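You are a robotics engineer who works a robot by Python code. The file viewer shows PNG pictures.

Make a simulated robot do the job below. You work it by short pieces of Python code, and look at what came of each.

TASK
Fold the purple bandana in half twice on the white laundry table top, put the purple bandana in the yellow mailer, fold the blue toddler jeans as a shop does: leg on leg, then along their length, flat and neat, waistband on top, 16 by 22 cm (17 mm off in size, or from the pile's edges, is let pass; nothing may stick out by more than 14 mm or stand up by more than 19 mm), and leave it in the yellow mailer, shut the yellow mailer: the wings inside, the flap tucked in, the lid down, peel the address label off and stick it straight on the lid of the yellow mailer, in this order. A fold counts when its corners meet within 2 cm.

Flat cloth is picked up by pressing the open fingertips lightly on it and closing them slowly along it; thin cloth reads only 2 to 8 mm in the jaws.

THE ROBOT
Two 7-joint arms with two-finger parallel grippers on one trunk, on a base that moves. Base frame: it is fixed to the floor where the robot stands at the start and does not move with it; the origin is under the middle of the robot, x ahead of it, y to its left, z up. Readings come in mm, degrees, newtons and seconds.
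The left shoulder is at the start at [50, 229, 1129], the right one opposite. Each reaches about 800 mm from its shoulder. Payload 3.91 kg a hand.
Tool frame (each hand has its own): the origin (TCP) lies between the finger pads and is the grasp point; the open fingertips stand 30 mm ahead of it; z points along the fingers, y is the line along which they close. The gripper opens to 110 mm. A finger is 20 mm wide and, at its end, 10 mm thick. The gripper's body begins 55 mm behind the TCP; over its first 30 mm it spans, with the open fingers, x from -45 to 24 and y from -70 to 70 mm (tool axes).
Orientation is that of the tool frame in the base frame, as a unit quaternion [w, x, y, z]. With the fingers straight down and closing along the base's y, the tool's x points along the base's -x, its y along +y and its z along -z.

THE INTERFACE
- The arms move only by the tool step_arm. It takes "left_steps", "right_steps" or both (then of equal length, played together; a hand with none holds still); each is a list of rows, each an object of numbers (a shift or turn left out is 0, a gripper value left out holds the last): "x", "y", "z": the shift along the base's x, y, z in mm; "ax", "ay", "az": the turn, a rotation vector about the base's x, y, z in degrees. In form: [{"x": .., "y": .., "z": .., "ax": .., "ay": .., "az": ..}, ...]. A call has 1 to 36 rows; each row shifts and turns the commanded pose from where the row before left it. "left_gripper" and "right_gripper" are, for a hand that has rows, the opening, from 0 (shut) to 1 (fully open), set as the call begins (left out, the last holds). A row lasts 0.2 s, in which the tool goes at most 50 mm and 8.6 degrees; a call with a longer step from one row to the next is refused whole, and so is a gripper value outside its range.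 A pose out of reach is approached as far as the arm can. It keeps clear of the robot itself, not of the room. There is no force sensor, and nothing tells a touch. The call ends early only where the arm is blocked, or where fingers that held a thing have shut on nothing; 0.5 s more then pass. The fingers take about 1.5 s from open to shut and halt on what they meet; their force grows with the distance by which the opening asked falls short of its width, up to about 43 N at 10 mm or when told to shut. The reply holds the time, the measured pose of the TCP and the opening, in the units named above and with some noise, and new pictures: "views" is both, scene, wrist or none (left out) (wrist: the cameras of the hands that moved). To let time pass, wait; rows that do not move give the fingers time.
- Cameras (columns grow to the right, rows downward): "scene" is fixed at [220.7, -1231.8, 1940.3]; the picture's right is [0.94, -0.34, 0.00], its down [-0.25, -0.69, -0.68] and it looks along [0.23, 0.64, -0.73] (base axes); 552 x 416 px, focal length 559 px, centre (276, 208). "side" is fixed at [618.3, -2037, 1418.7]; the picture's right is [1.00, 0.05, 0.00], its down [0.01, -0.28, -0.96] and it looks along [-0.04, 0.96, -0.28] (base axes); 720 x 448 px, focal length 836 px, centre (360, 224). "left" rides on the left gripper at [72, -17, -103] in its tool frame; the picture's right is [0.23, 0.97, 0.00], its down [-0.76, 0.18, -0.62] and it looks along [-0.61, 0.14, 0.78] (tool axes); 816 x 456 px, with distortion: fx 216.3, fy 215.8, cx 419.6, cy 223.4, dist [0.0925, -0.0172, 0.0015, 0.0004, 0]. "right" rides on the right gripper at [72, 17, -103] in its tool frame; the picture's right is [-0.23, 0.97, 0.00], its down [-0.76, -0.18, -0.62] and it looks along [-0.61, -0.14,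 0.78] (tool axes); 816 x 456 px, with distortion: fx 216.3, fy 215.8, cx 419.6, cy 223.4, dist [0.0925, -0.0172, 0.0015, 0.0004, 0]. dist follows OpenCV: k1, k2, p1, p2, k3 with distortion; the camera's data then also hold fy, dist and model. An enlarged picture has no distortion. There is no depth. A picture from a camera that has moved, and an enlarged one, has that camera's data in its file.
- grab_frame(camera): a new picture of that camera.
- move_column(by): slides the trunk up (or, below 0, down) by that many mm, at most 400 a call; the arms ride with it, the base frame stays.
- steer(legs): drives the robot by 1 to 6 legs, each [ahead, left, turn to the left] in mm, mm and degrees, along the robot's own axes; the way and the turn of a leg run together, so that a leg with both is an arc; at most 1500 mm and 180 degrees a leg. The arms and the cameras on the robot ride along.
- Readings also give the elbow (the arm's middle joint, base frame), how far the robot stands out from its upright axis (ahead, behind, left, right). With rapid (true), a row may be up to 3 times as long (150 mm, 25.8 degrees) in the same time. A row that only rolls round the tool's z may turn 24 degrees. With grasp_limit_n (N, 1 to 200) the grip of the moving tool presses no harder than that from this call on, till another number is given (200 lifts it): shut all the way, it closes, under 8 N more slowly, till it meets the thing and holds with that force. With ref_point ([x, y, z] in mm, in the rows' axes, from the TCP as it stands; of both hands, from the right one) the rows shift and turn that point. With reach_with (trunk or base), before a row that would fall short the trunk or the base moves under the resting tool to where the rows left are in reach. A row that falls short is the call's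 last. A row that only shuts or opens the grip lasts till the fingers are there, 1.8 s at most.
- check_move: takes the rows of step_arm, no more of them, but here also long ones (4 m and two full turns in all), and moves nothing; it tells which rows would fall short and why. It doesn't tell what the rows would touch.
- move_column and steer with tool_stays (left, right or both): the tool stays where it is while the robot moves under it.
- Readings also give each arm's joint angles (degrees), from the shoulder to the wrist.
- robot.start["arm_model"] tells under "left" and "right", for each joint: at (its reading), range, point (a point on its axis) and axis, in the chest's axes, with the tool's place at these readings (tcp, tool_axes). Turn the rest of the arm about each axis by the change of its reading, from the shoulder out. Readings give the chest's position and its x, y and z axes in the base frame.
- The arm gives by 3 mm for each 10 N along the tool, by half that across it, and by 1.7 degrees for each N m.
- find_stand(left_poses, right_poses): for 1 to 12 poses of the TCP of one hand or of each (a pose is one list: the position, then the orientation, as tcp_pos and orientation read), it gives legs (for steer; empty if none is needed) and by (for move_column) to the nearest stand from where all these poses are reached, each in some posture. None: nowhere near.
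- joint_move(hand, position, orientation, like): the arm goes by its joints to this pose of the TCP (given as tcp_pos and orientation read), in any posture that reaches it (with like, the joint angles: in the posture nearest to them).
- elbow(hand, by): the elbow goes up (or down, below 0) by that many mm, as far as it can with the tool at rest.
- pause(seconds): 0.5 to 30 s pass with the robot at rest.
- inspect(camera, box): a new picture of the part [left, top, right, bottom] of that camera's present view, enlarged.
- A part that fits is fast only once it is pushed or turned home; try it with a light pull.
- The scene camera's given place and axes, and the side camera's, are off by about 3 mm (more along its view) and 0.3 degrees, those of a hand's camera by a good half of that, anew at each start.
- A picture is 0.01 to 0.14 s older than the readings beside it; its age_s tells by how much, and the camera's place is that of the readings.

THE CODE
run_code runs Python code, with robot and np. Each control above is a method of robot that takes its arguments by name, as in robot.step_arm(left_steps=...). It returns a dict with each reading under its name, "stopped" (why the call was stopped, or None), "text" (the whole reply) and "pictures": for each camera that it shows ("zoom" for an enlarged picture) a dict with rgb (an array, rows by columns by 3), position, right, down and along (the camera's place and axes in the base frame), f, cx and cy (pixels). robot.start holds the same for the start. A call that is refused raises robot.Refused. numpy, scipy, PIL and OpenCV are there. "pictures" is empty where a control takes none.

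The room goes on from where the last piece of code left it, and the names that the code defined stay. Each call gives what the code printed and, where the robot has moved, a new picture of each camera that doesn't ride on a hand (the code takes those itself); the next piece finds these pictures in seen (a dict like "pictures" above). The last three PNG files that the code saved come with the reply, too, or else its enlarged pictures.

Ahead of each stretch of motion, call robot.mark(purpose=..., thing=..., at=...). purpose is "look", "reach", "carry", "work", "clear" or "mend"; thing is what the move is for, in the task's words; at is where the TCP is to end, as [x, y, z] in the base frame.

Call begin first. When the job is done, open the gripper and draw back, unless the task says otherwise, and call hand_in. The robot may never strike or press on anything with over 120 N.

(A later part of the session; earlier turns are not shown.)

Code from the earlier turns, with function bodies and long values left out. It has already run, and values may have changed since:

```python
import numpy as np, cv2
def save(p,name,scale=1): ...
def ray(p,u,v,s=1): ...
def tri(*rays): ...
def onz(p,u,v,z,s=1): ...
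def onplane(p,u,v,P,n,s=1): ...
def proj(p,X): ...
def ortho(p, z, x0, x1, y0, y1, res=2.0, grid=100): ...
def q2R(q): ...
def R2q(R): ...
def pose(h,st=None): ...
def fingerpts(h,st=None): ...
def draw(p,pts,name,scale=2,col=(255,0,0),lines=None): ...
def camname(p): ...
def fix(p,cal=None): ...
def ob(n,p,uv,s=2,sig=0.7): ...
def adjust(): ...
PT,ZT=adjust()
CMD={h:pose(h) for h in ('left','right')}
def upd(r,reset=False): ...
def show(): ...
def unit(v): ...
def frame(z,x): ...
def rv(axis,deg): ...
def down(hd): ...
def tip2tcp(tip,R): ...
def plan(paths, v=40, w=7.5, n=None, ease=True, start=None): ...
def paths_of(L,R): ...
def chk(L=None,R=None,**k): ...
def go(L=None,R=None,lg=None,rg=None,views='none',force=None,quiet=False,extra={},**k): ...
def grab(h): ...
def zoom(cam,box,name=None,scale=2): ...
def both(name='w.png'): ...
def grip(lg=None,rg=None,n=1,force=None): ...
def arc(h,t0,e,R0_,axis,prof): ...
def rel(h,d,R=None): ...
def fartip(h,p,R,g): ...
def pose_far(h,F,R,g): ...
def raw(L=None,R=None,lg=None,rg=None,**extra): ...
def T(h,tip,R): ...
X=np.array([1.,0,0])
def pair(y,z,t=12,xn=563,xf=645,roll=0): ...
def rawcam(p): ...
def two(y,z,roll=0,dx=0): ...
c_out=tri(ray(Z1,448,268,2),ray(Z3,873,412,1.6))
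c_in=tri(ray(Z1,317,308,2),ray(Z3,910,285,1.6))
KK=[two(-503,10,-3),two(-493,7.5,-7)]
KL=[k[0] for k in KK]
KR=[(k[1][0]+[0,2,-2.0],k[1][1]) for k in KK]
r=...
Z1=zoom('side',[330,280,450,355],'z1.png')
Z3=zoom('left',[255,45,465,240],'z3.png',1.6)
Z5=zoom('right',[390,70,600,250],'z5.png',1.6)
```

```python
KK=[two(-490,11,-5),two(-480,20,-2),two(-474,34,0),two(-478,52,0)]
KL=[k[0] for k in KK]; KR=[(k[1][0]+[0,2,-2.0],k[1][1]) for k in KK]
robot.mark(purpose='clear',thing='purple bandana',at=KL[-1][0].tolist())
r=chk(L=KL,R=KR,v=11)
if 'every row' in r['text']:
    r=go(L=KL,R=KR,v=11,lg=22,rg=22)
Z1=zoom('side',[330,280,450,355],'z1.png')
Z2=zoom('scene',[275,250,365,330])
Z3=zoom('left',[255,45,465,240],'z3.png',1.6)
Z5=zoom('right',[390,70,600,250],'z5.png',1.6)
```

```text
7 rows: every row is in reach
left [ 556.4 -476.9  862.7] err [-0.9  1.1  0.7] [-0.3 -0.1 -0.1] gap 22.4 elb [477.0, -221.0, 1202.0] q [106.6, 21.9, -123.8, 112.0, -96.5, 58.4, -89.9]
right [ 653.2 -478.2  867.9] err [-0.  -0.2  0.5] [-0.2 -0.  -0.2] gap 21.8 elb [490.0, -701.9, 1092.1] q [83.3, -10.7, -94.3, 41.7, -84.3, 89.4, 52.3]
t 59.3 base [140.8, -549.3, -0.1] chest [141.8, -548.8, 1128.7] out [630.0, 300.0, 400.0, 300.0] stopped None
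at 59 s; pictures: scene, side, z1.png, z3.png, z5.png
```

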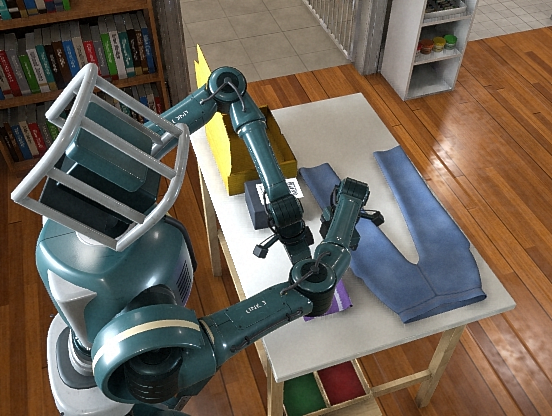

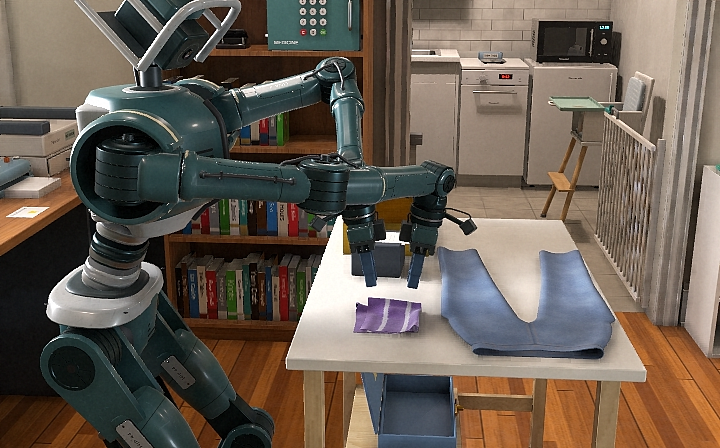

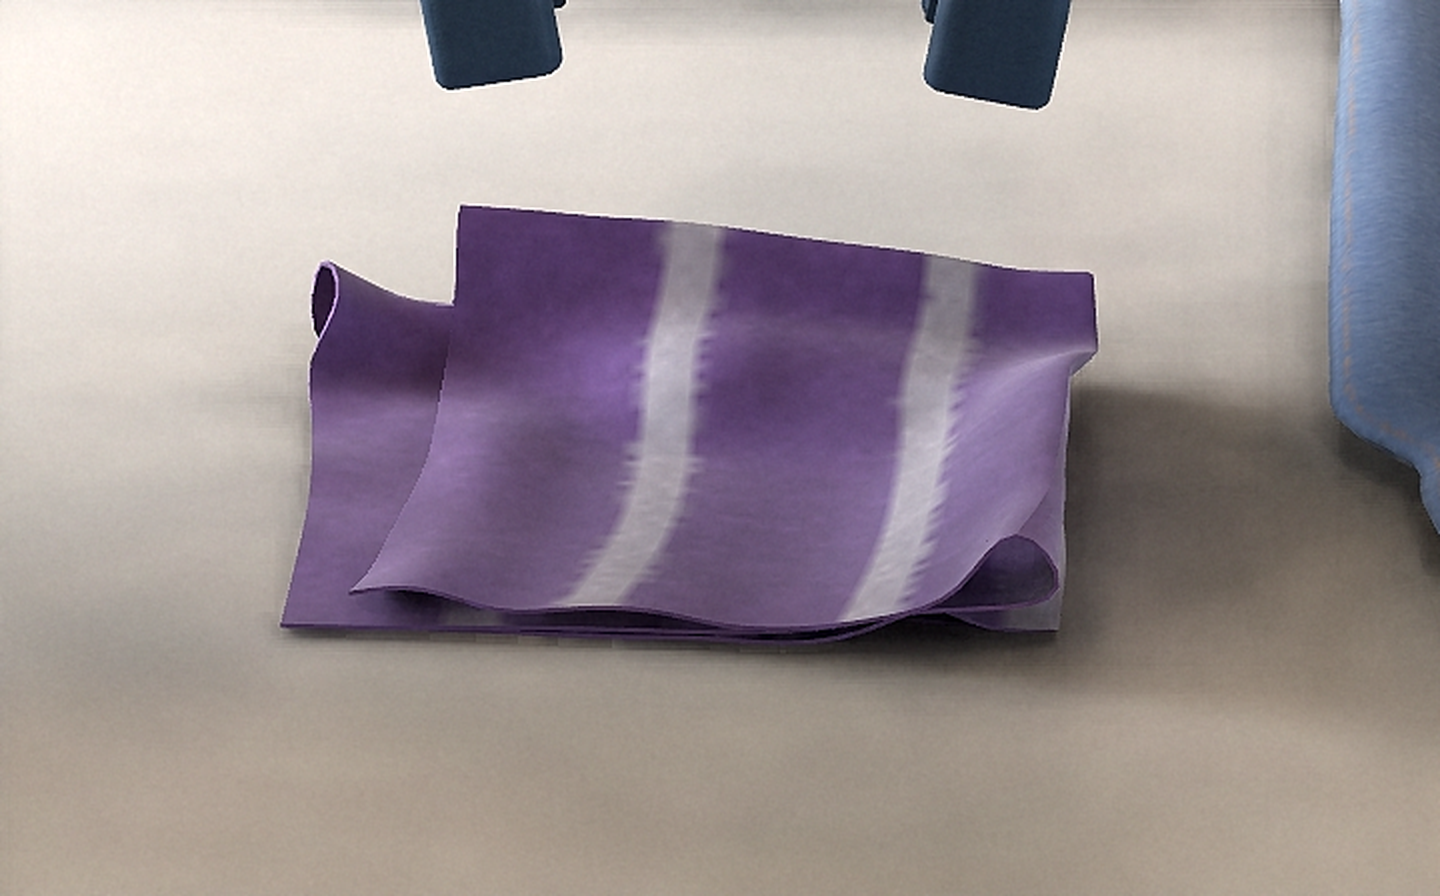

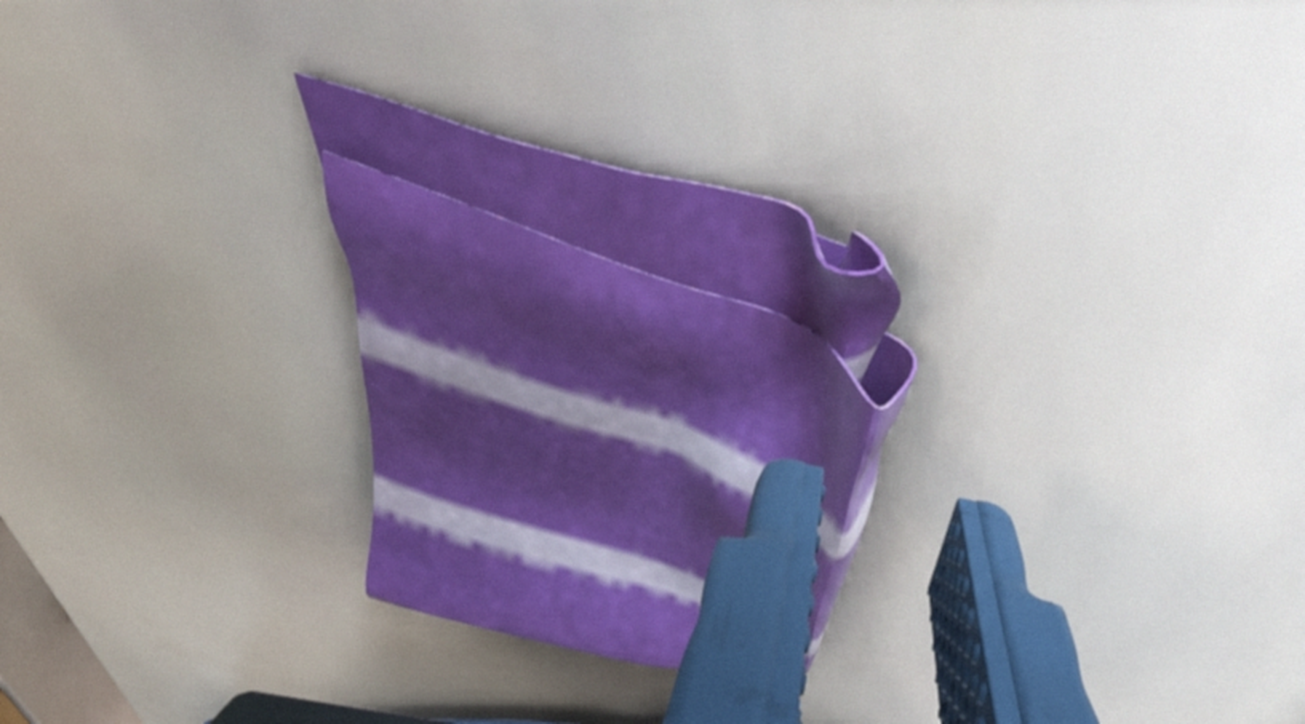

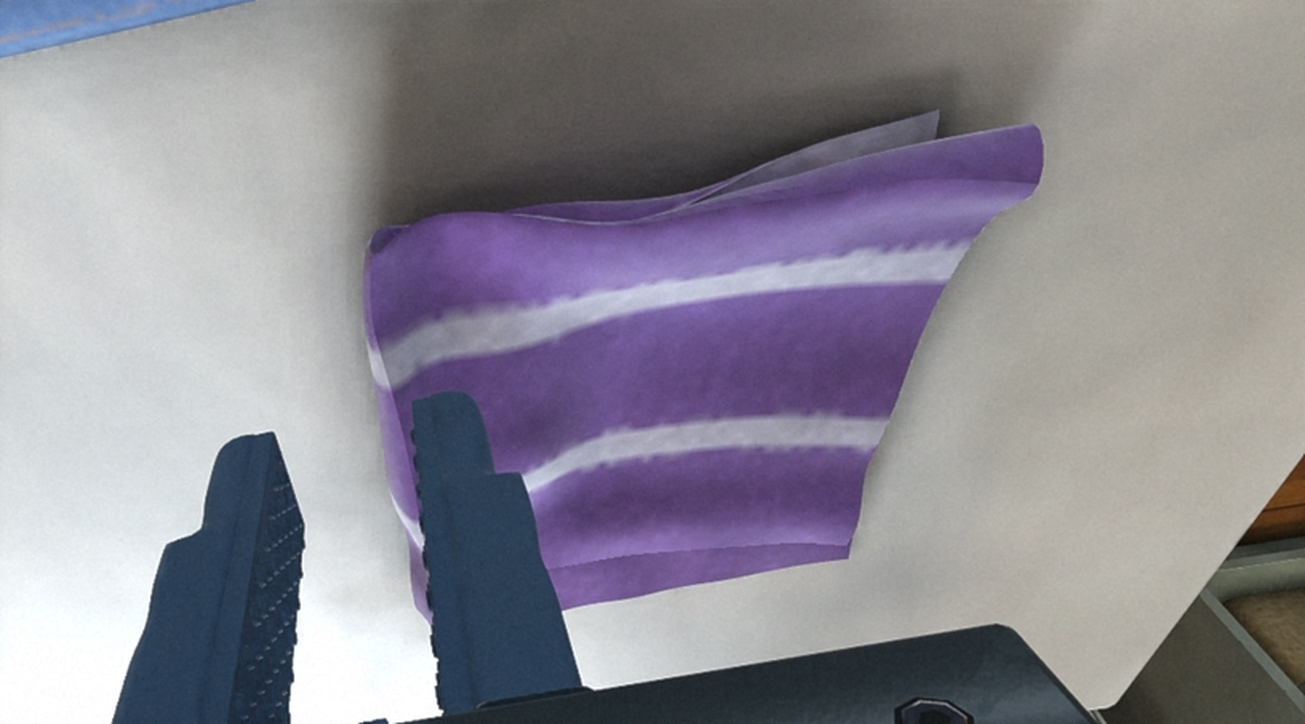

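```python
print('crest',tri(ray(Z1,461,207,2),ray(Z3,880,406,1.6)),'inner',tri(ray(Z1,326,263,2),ray(Z3,850,273,1.6)))
print('C',tri(ray(Z1,281,627,2),ray(Z3,295,73,1.6)),'D',tri(ray(Z1,350,591,2),ray(Z3,323,151,1.6)))
print('stripe2 crest',tri(ray(Z1,950,258,2),ray(Z5,388,388,1.6)))
KK=[two(-520,40),two(-532,14),two(-520,9),two(-502,6),two(-494,1.5)]
KL=[(k[0][0]+[3,0,0],k[0][1]) for k in KK]; KR=[(k[1][0]+[-2,2,0],k[1][1]) for k in KK]
robot.mark(purpose='work',thing='purple bandana',at=KL[-1][0].tolist())
r=go(L=KL,R=KR,v=14)
Z1=zoom('side',[330,280,450,355],'z1.png')
Z3=zoom('left',[255,75,495,240],'z3.png',1.6)
```

```text
crest (array([ 555.4, -479.6,  804.8]), [0.7, 0.7]) inner (array([ 533.3, -490.8,  798.9]), [0.7, 0.7])
C (array([ 531.3, -595.8,  779.6]), [1.2, 1.2]) D (array([ 542. , -591.6,  784. ]), [1.2, 1.2])
stripe2 crest (array([ 637.4, -485. ,  800. ]), [0.2, 0.2])
left [ 559.8 -493.4  812.1] err [-0.5  0.6  0.6] [-0.3 -0.1 -0.3] gap 22.4 elb [490.7, -245.0, 1166.8] q [99.5, 17.1, -125.8, 106.4, -102.2, 55.6, -86.8]
right [ 651.2 -494.6  819.4] err [-0.  -0.6  0.5] [ 0.1 -0.  -0.1] gap 21.8 elb [488.9, -715.0, 1067.0] q [78.7, -8.2, -96.3, 43.2, -86.4, 84.8, 51.2]
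t 61.6 base [140.8, -549.3, -0.1] chest [141.8, -548.8, 1128.7] out [620.0, 300.0, 370.0, 300.0] stopped None
at 62 s; pictures: scene, side, z1.png, z3.png
```

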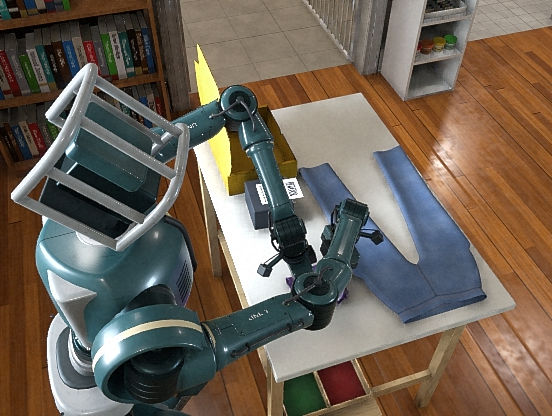

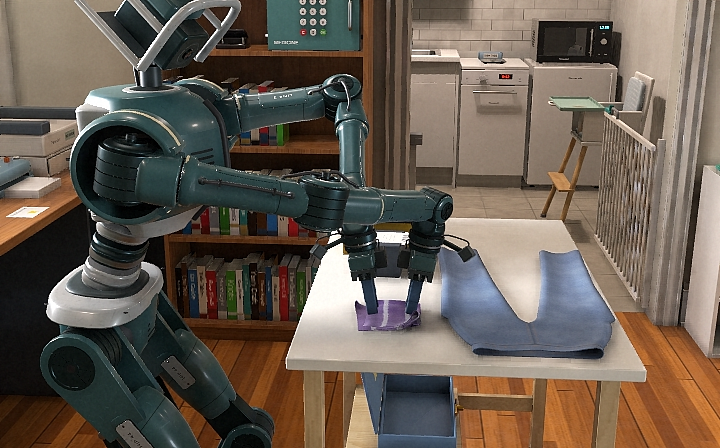

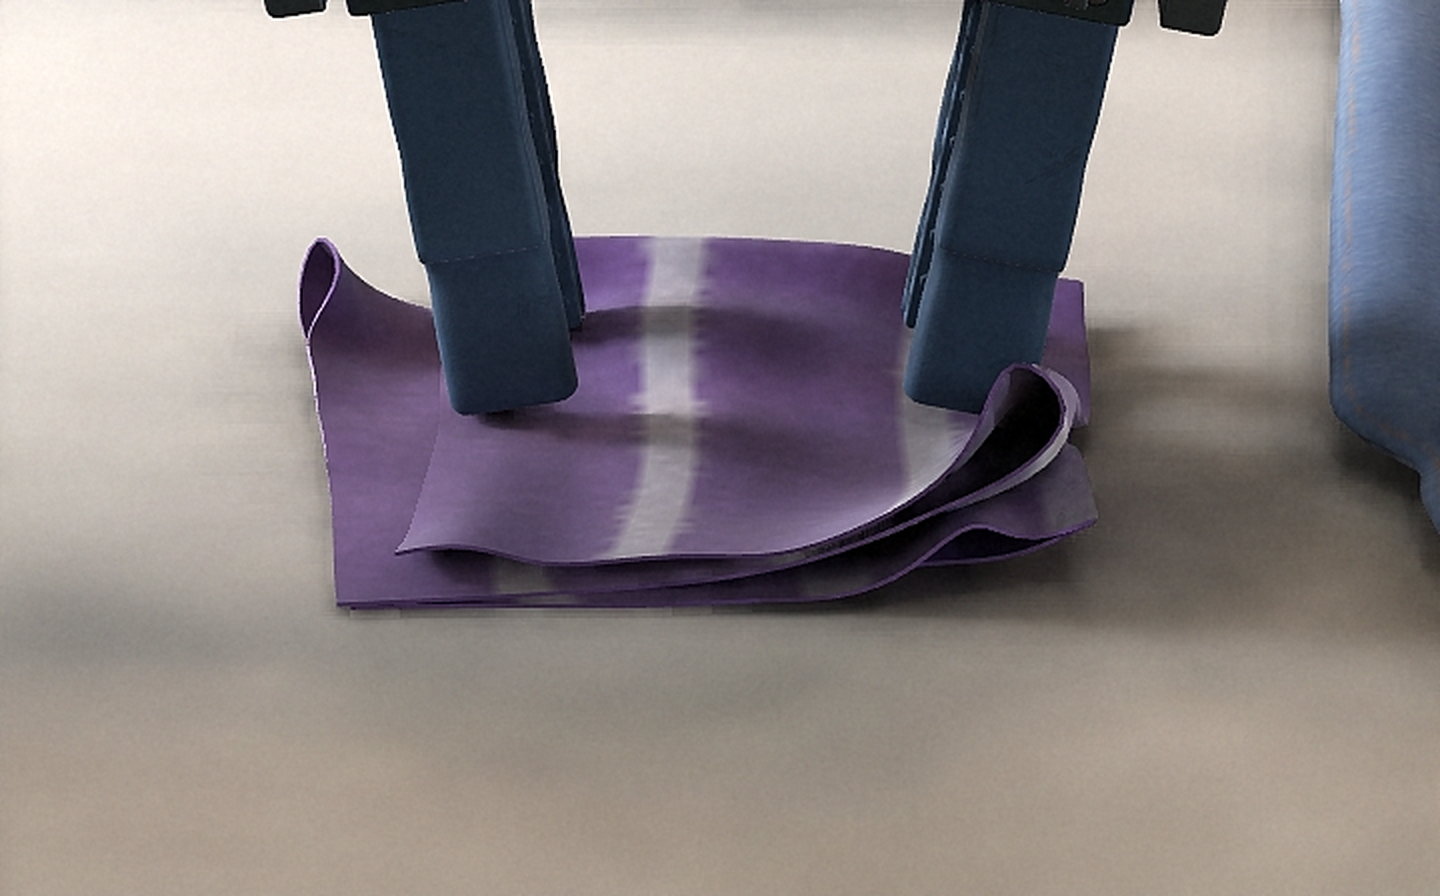

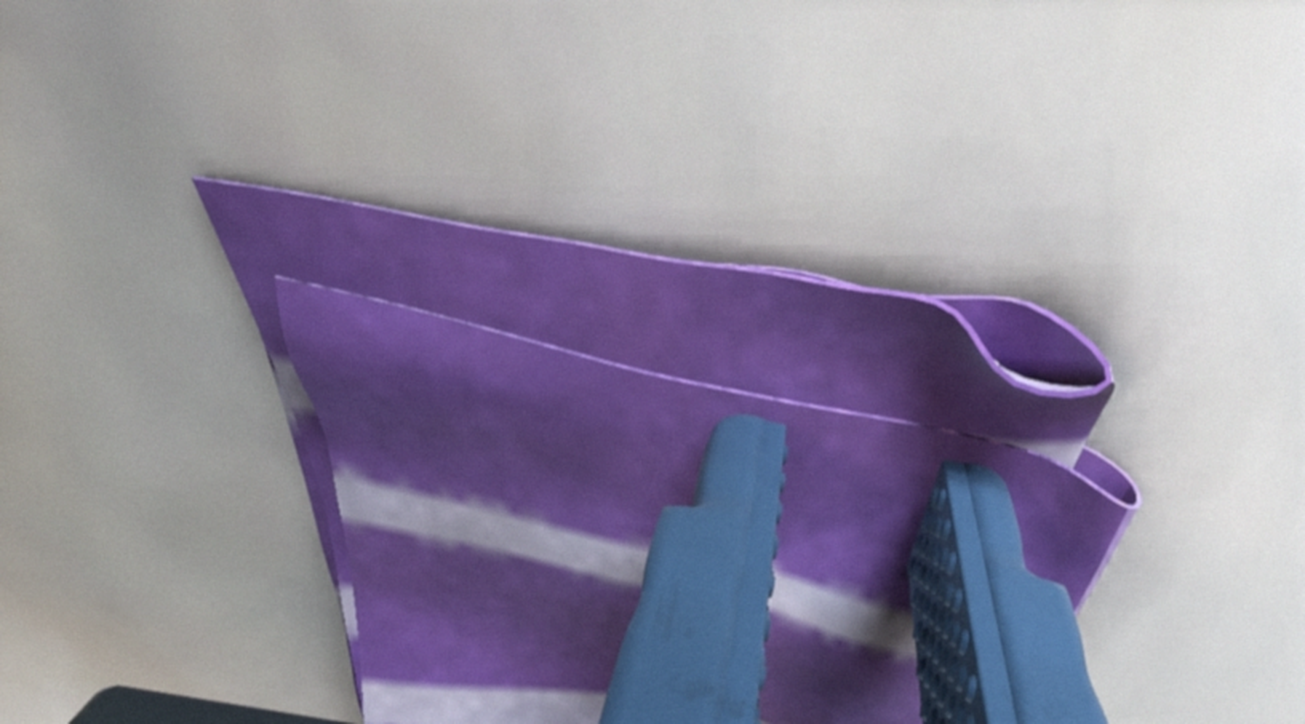

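```python
Rc=down(135)
KL=[rel('left',[0,0,35]),(np.array([490,-420,930.]),down(-170)),(np.array([405,-330,1010.]),down(-140))]
KR=[rel('right',[0,0,35]),(np.array([640,-545,890.]),down(45)),T('right',[572,-553,ZT+45],Rc)]
robot.mark(purpose='reach',thing='purple bandana',at=KR[-1][0].tolist())
r=chk(L=KL,R=KR)
if 'every row' in r['text']:
    r=go(L=KL,R=KR,rg=40)
Z1=zoom('side',[330,280,450,355],'z1.png')
Z2=zoom('scene',[265,240,365,330],'z2.png')
Z5=zoom('right',[290,40,600,260],'z5.png',1.6)
```

```text
21 rows: left hand would fall short: row 21 (row 21: joint 4 at its end (1 is at the shoulder); short by 4.0 mm and 1.0 degrees; the last pose is in reach with the trunk moved by -50.0 mm; with reach_with the robot looks for a place from which the rows are in reach)
at 62 s; pictures: scene, side, z1.png, z2.png, z5.png
```

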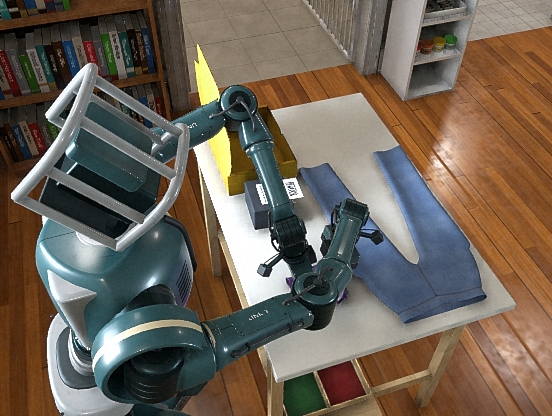

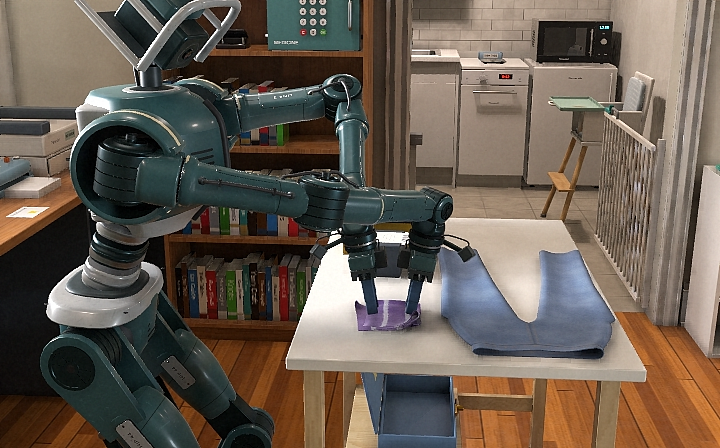

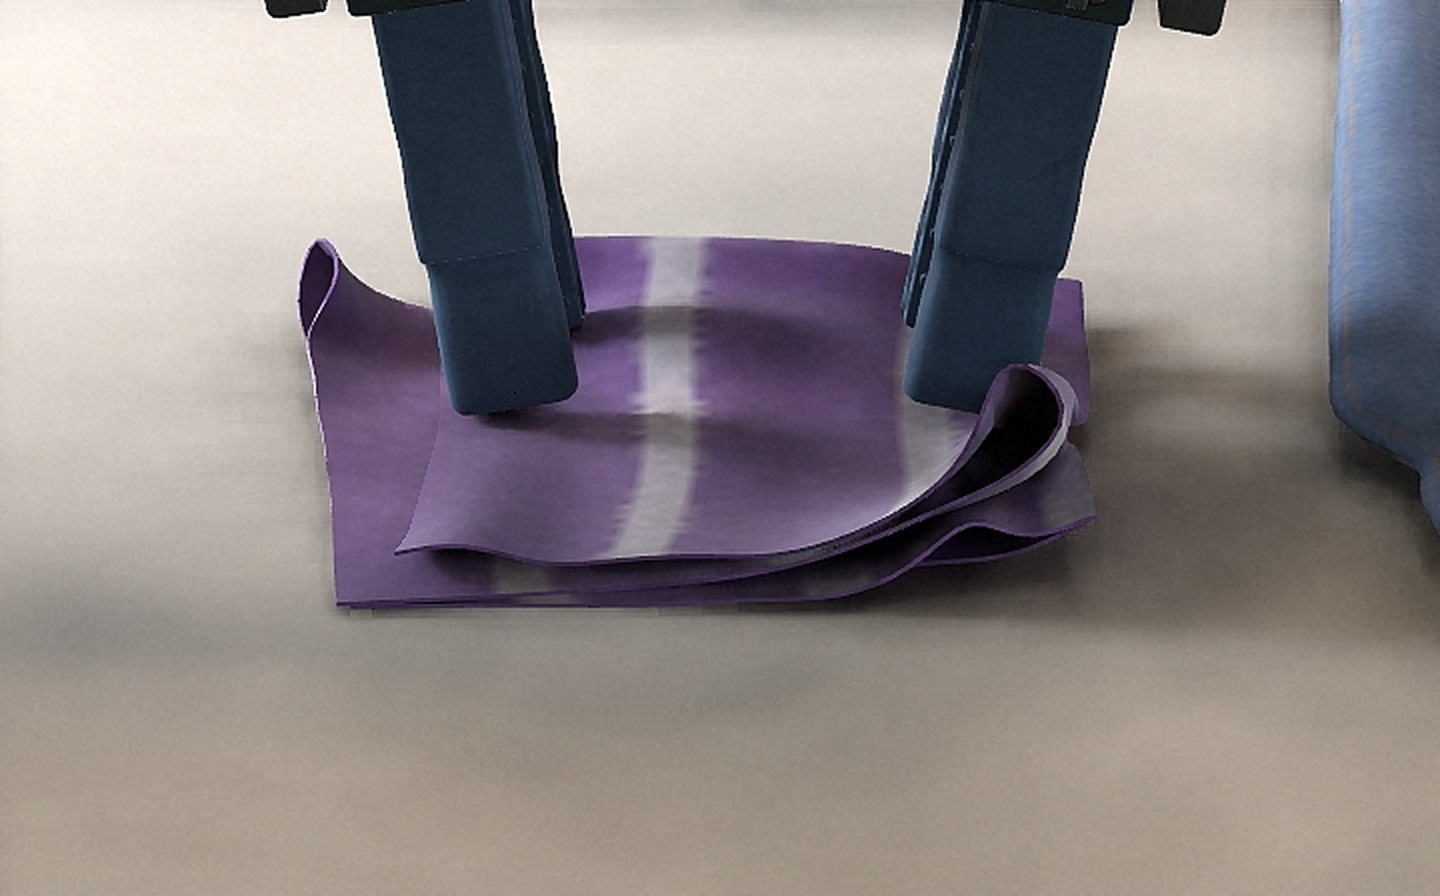

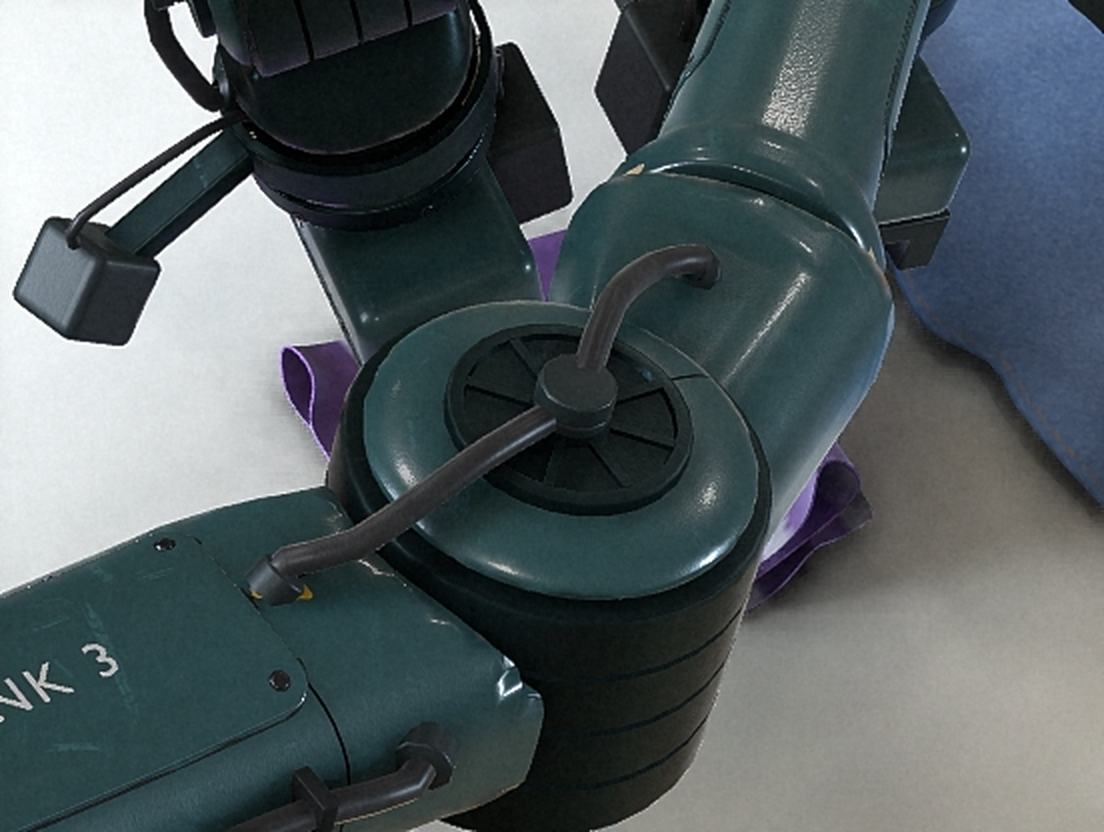

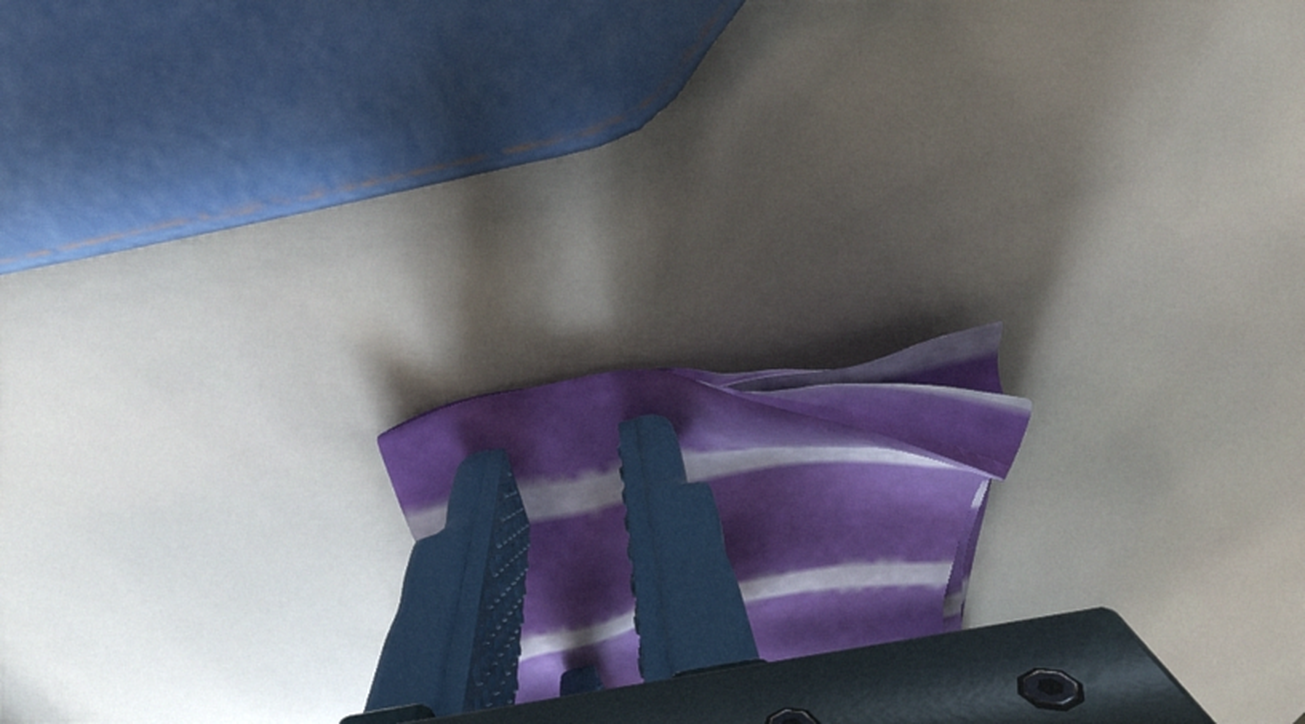

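```python
KL=[rel('left',[0,0,35]),(np.array([515,-420,930.]),down(-170)),(np.array([465,-365,1005.]),down(-150))]
robot.mark(purpose='reach',thing='purple bandana',at=KR[-1][0].tolist())
r=chk(L=KL,R=KR)
if 'every row' in r['text']:
    r=go(L=KL,R=KR,rg=40)
    Z1=zoom('side',[330,280,450,355],'z1.png')
    Z2=zoom('scene',[265,240,365,330],'z2.png')
    Z5=zoom('right',[260,40,570,260],'z5.png',1.6)
```

```text
21 rows: every row is in reach
left [ 464.7 -364.  1006.3] err [-0.3  1.   1.3] [-0.2 -0.1 -0.1] gap 22.4 elb [357.0, -89.1, 1255.1] q [130.3, 51.5, -119.2, 132.3, -69.4, 77.1, -77.8]
right [ 576.  -553.7  860.3] err [ 0.  -0.7  0.2] [ 0.   0.1 -0. ] gap 39.8 elb [495.0, -838.1, 1103.0] q [85.6, 14.7, -98.8, 92.0, -94.5, 80.2, -57.2]
t 66.5 base [140.8, -549.3, -0.1] chest [141.8, -548.8, 1129.0] out [490.0, 300.0, 530.0, 340.0] stopped None
at 66 s; pictures: scene, side, z1.png, z2.png, z5.png
```

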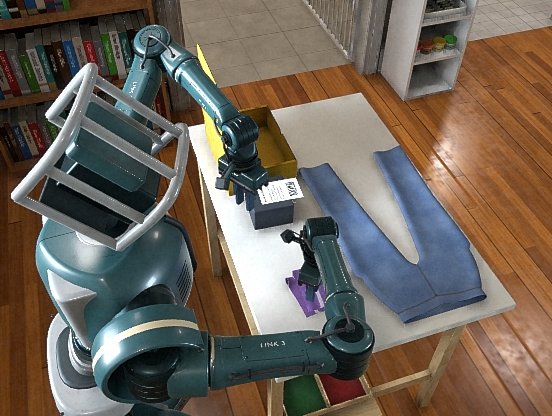

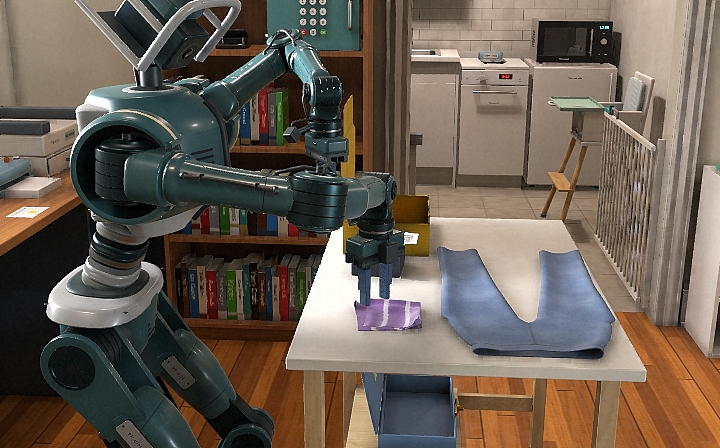

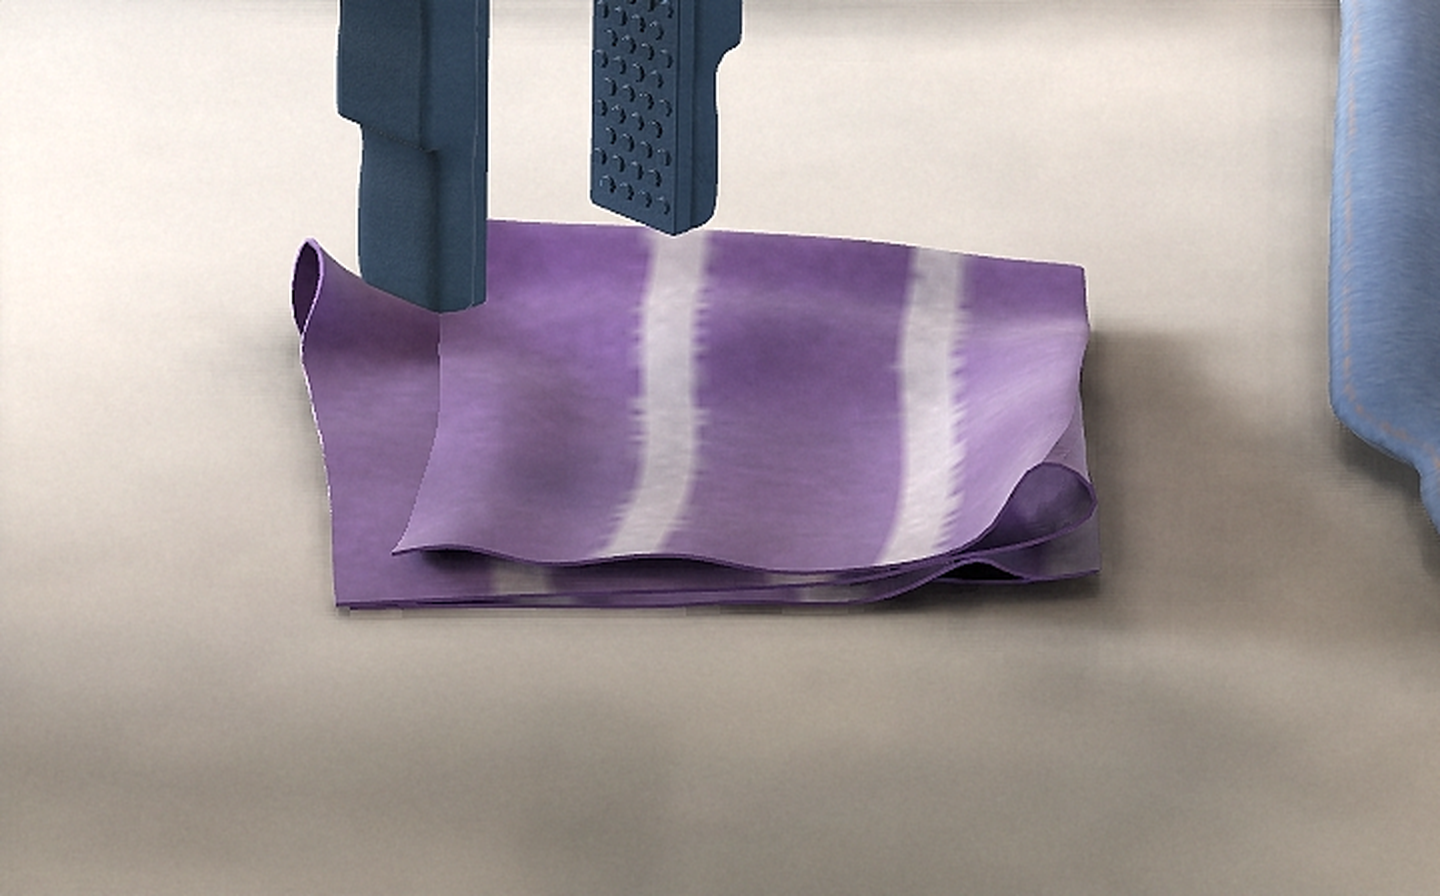

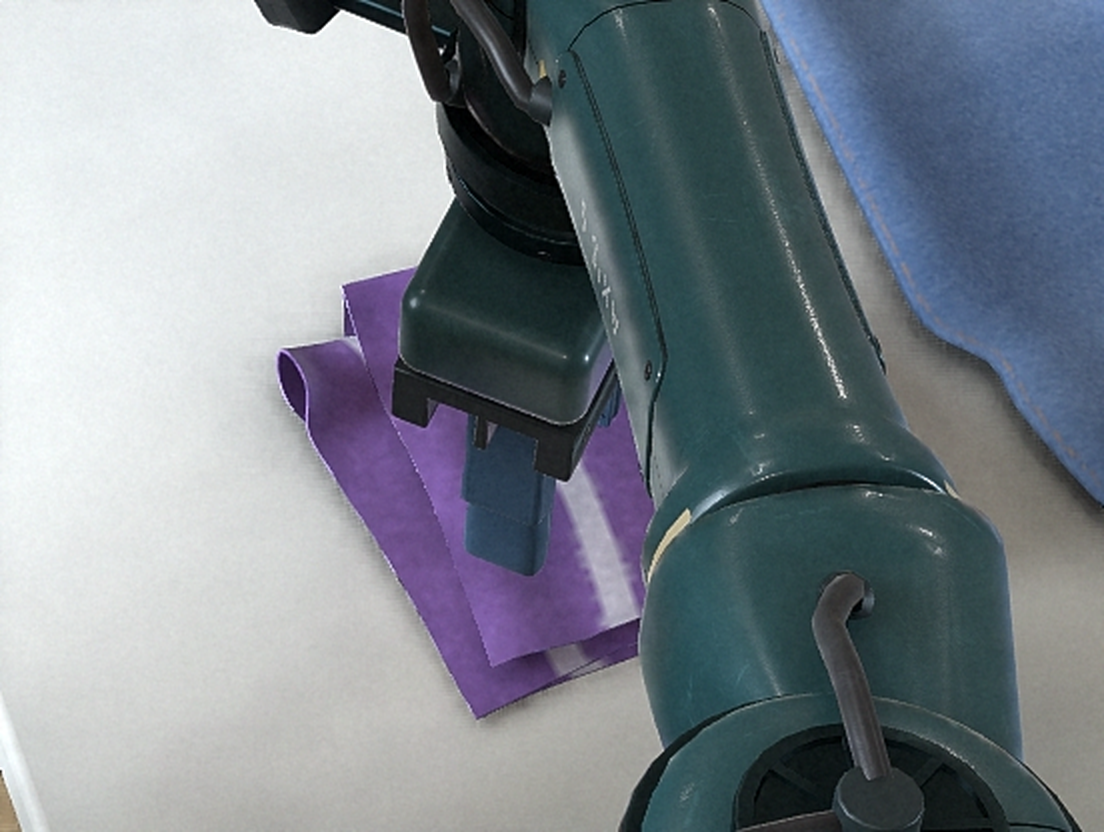

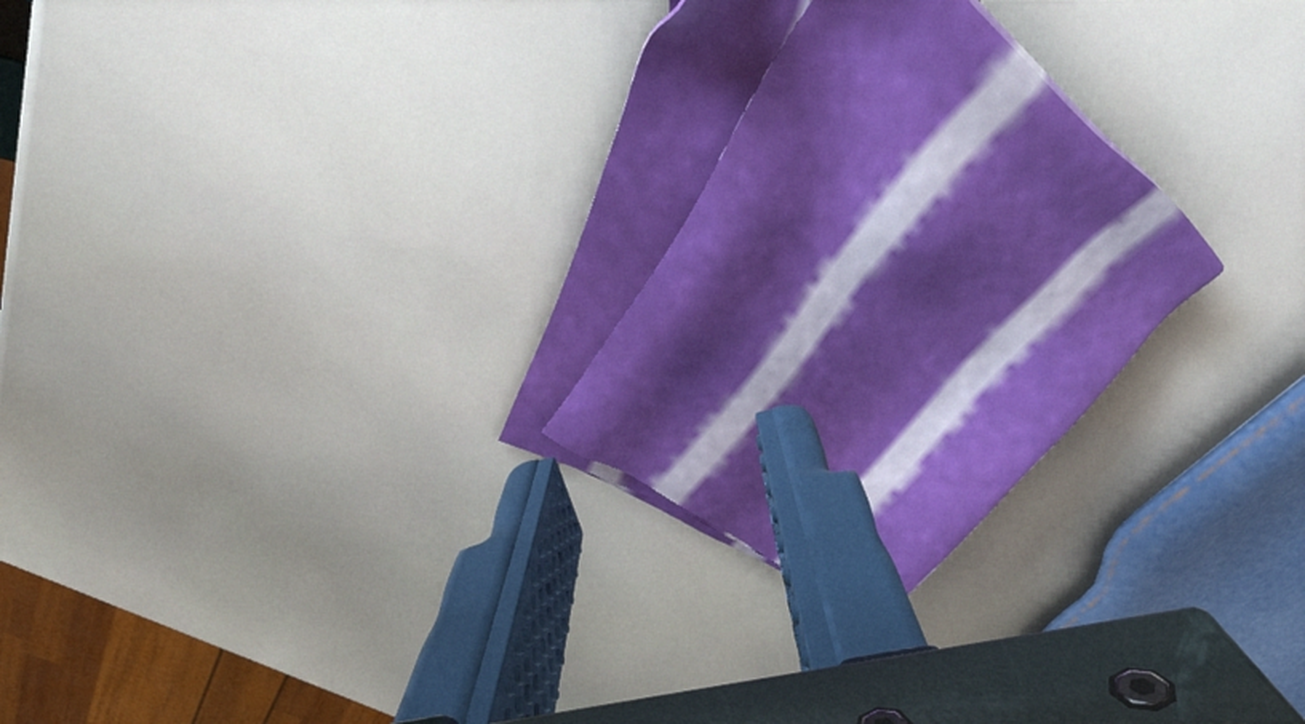

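```python
C_=tri(ray(Z1,336,605,2),ray(Z2,477,718,2)); D_=tri(ray(Z1,392,552,2),ray(Z2,492,665,2)); print(C_,D_,np.linalg.norm(C_[0]-D_[0]))
print(onz(Z5,500,439,ZT+8.5,1.6),onz(Z5,543,434,ZT+13,1.6))
q=CMD['right'][0]+[1,3,0]; q[2]=813.8
r=go(R=[(q+[0,0,10],Rc),(q,Rc)],v=18)
r=grip(rg=0)
Z1=zoom('side',[330,280,450,355],'z1.png')
Z5=zoom('right',[260,40,570,260],'z5.png',1.6)
```

```text
(array([ 540.8, -586. ,  779.7]), [0.2, 0.2]) (array([ 549.1, -575.1,  784.2]), [0.2, 0.2]) 14.420471559557289
[ 545.4 -586.6  786.1] [ 553.9 -577.1  790.6]
left [ 464.4 -364.1 1006.5] err [-0.6  0.9  1.5] [-0.2 -0.2 -0.2] gap 22.4 elb [357.0, -89.1, 1255.1] q [130.3, 51.5, -119.3, 132.3, -69.5, 77.1, -77.8]
right [ 577.  -550.1  815.8] err [ 0.  -0.1  2. ] [-0.  -0.1 -0. ] gap 39.8 elb [493.1, -829.0, 1079.1] q [81.3, 12.8, -101.6, 88.3, -98.4, 76.5, -57.8]
t 67.8 base [140.8, -549.3, -0.1] chest [141.3, -549.0, 1129.0] out [490.0, 300.0, 530.0, 340.0] stopped None
left [ 464.5 -364.  1006.4] err [-0.5  1.   1.4] [-0.2 -0.2 -0.1] gap 22.4 elb [357.0, -89.1, 1255.1] q [130.3, 51.5, -119.3, 132.3, -69.5, 77.1, -77.8]
right [ 577.  -550.   815.8] err [0. 0. 2.] [-0.  -0.1  0.1] gap 3.1 elb [493.1, -829.0, 1079.1] q [81.3, 12.9, -101.6, 88.5, -98.5, 76.4, -57.9]
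t 73.0 base [140.8, -549.3, -0.1] chest [141.4, -549.0, 1128.9] out [490.0, 300.0, 530.0, 340.0] stopped None
at 73 s; pictures: scene, side, z1.png, z5.png
```

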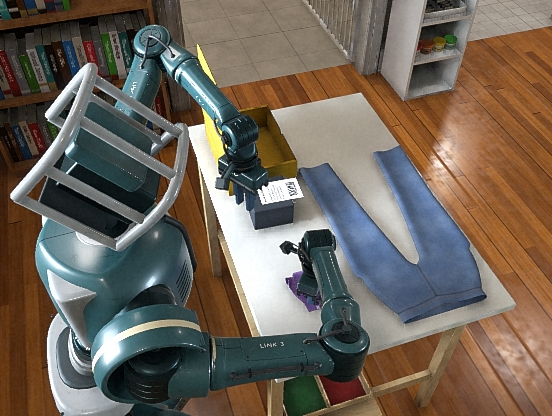

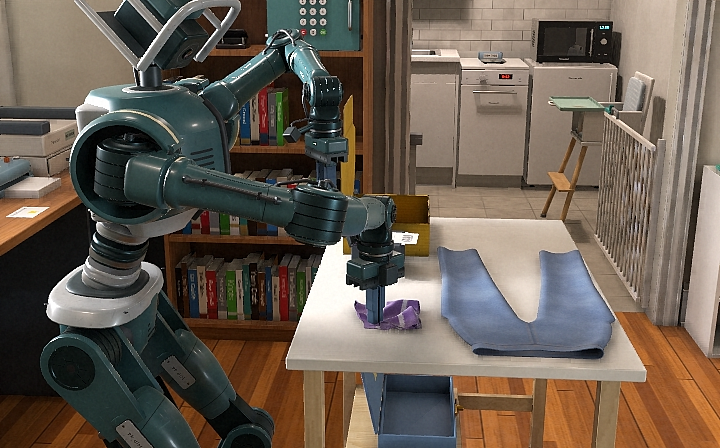

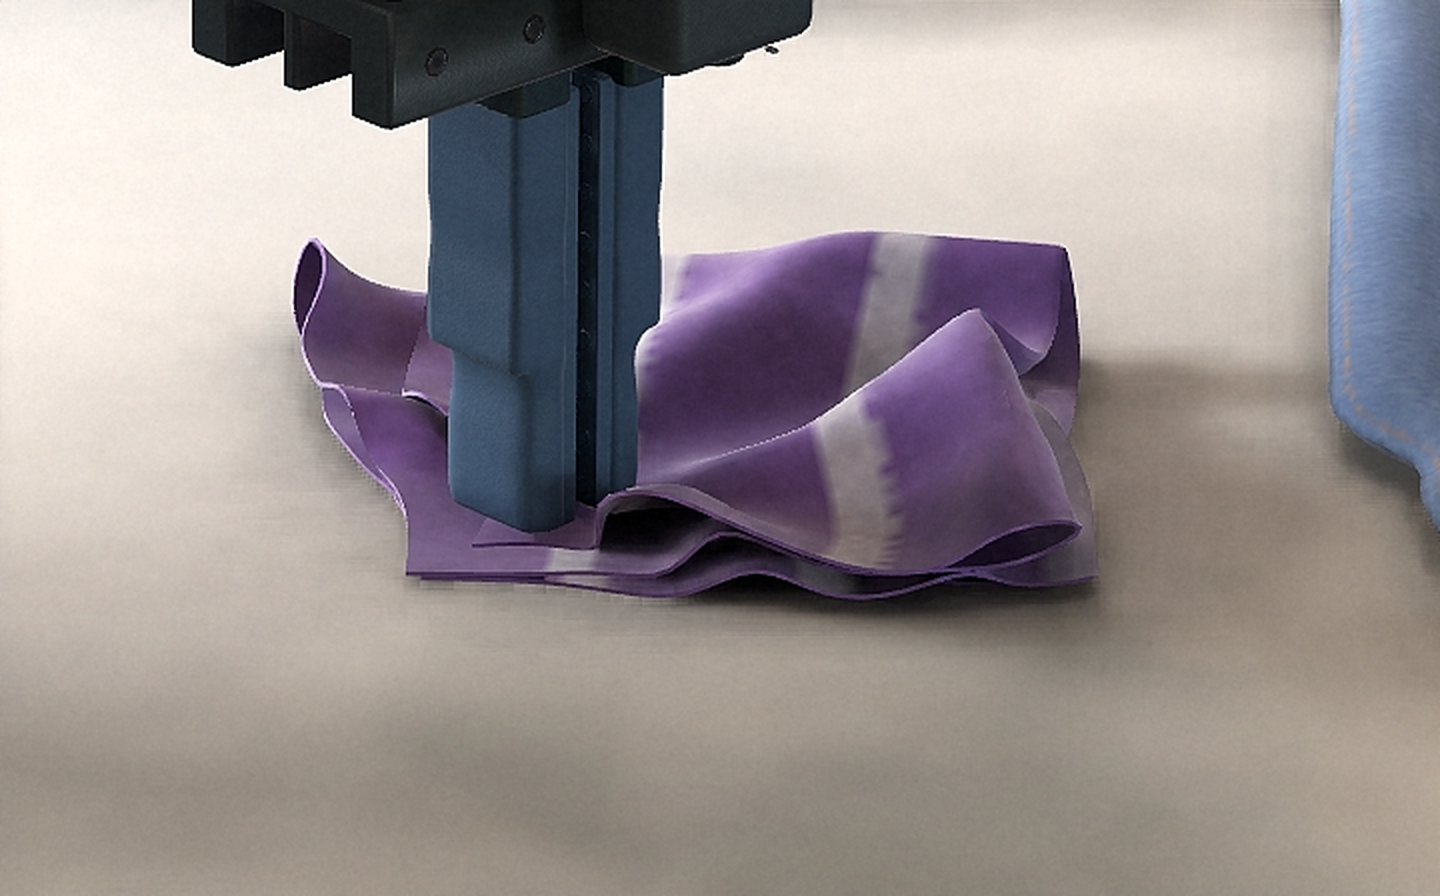

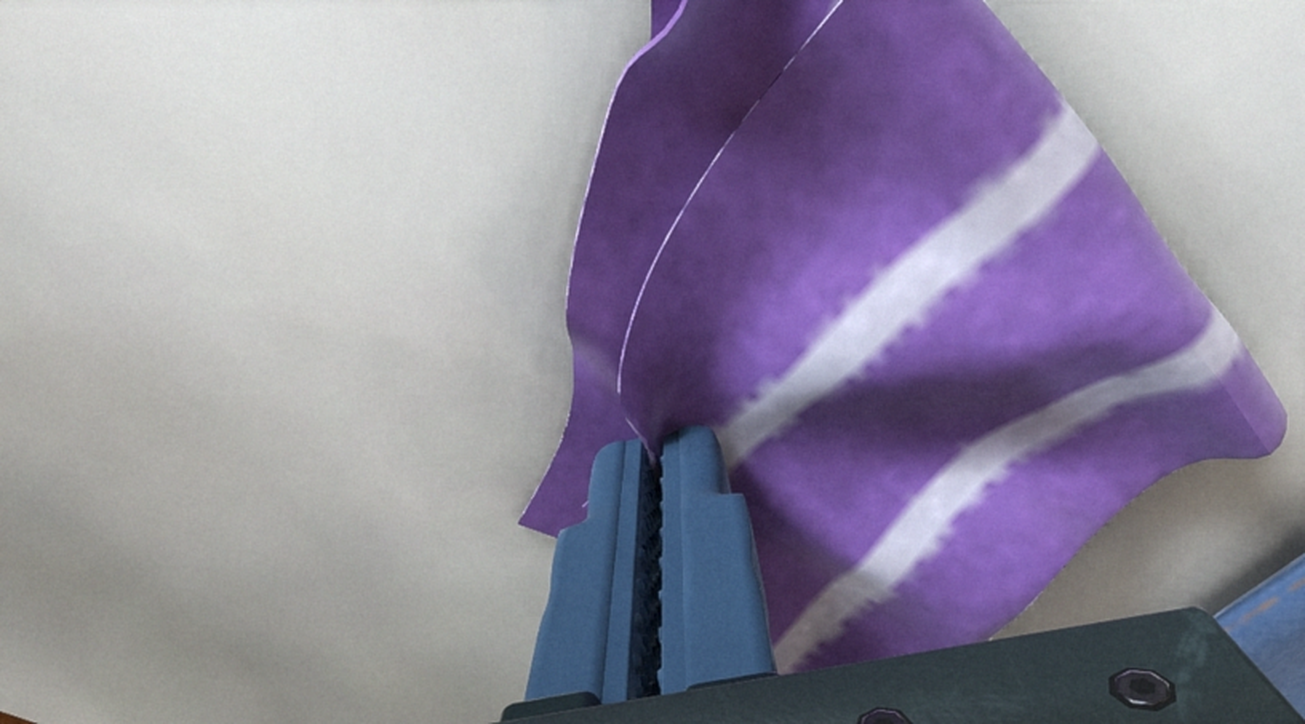

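```python
robot.mark(purpose='carry',thing='purple bandana',at=rel('right',[0,0,17])[0].tolist())
r=go(R=[rel('right',[0,0,17])],n=3)
Z1=zoom('side',[345,295,430,345],'z1.png')
Z5=zoom('right',[300,80,540,260],'z5.png',1.6)
Z6=zoom('left',[0,60,330,330],'z6.png',1.6)
```

```text
left [ 464.8 -364.  1006.4] err [-0.2  1.   1.4] [-0.2 -0.1 -0.1] gap 22.4 elb [357.0, -89.1, 1255.1] q [130.3, 51.5, -119.2, 132.3, -69.4, 77.1, -77.8]
right [ 576.5 -549.6  830.8] err [-0.5  0.4  0. ] [-0.  -0.1  0.1] gap 1.7 elb [494.1, -830.9, 1087.0] q [82.8, 13.3, -100.6, 89.7, -97.3, 77.7, -57.5]
t 73.9 base [140.8, -549.3, -0.1] chest [141.7, -549.0, 1128.8] out [490.0, 300.0, 530.0, 340.0] stopped None
at 74 s; pictures: scene, side, z1.png, z5.png, z6.png
```

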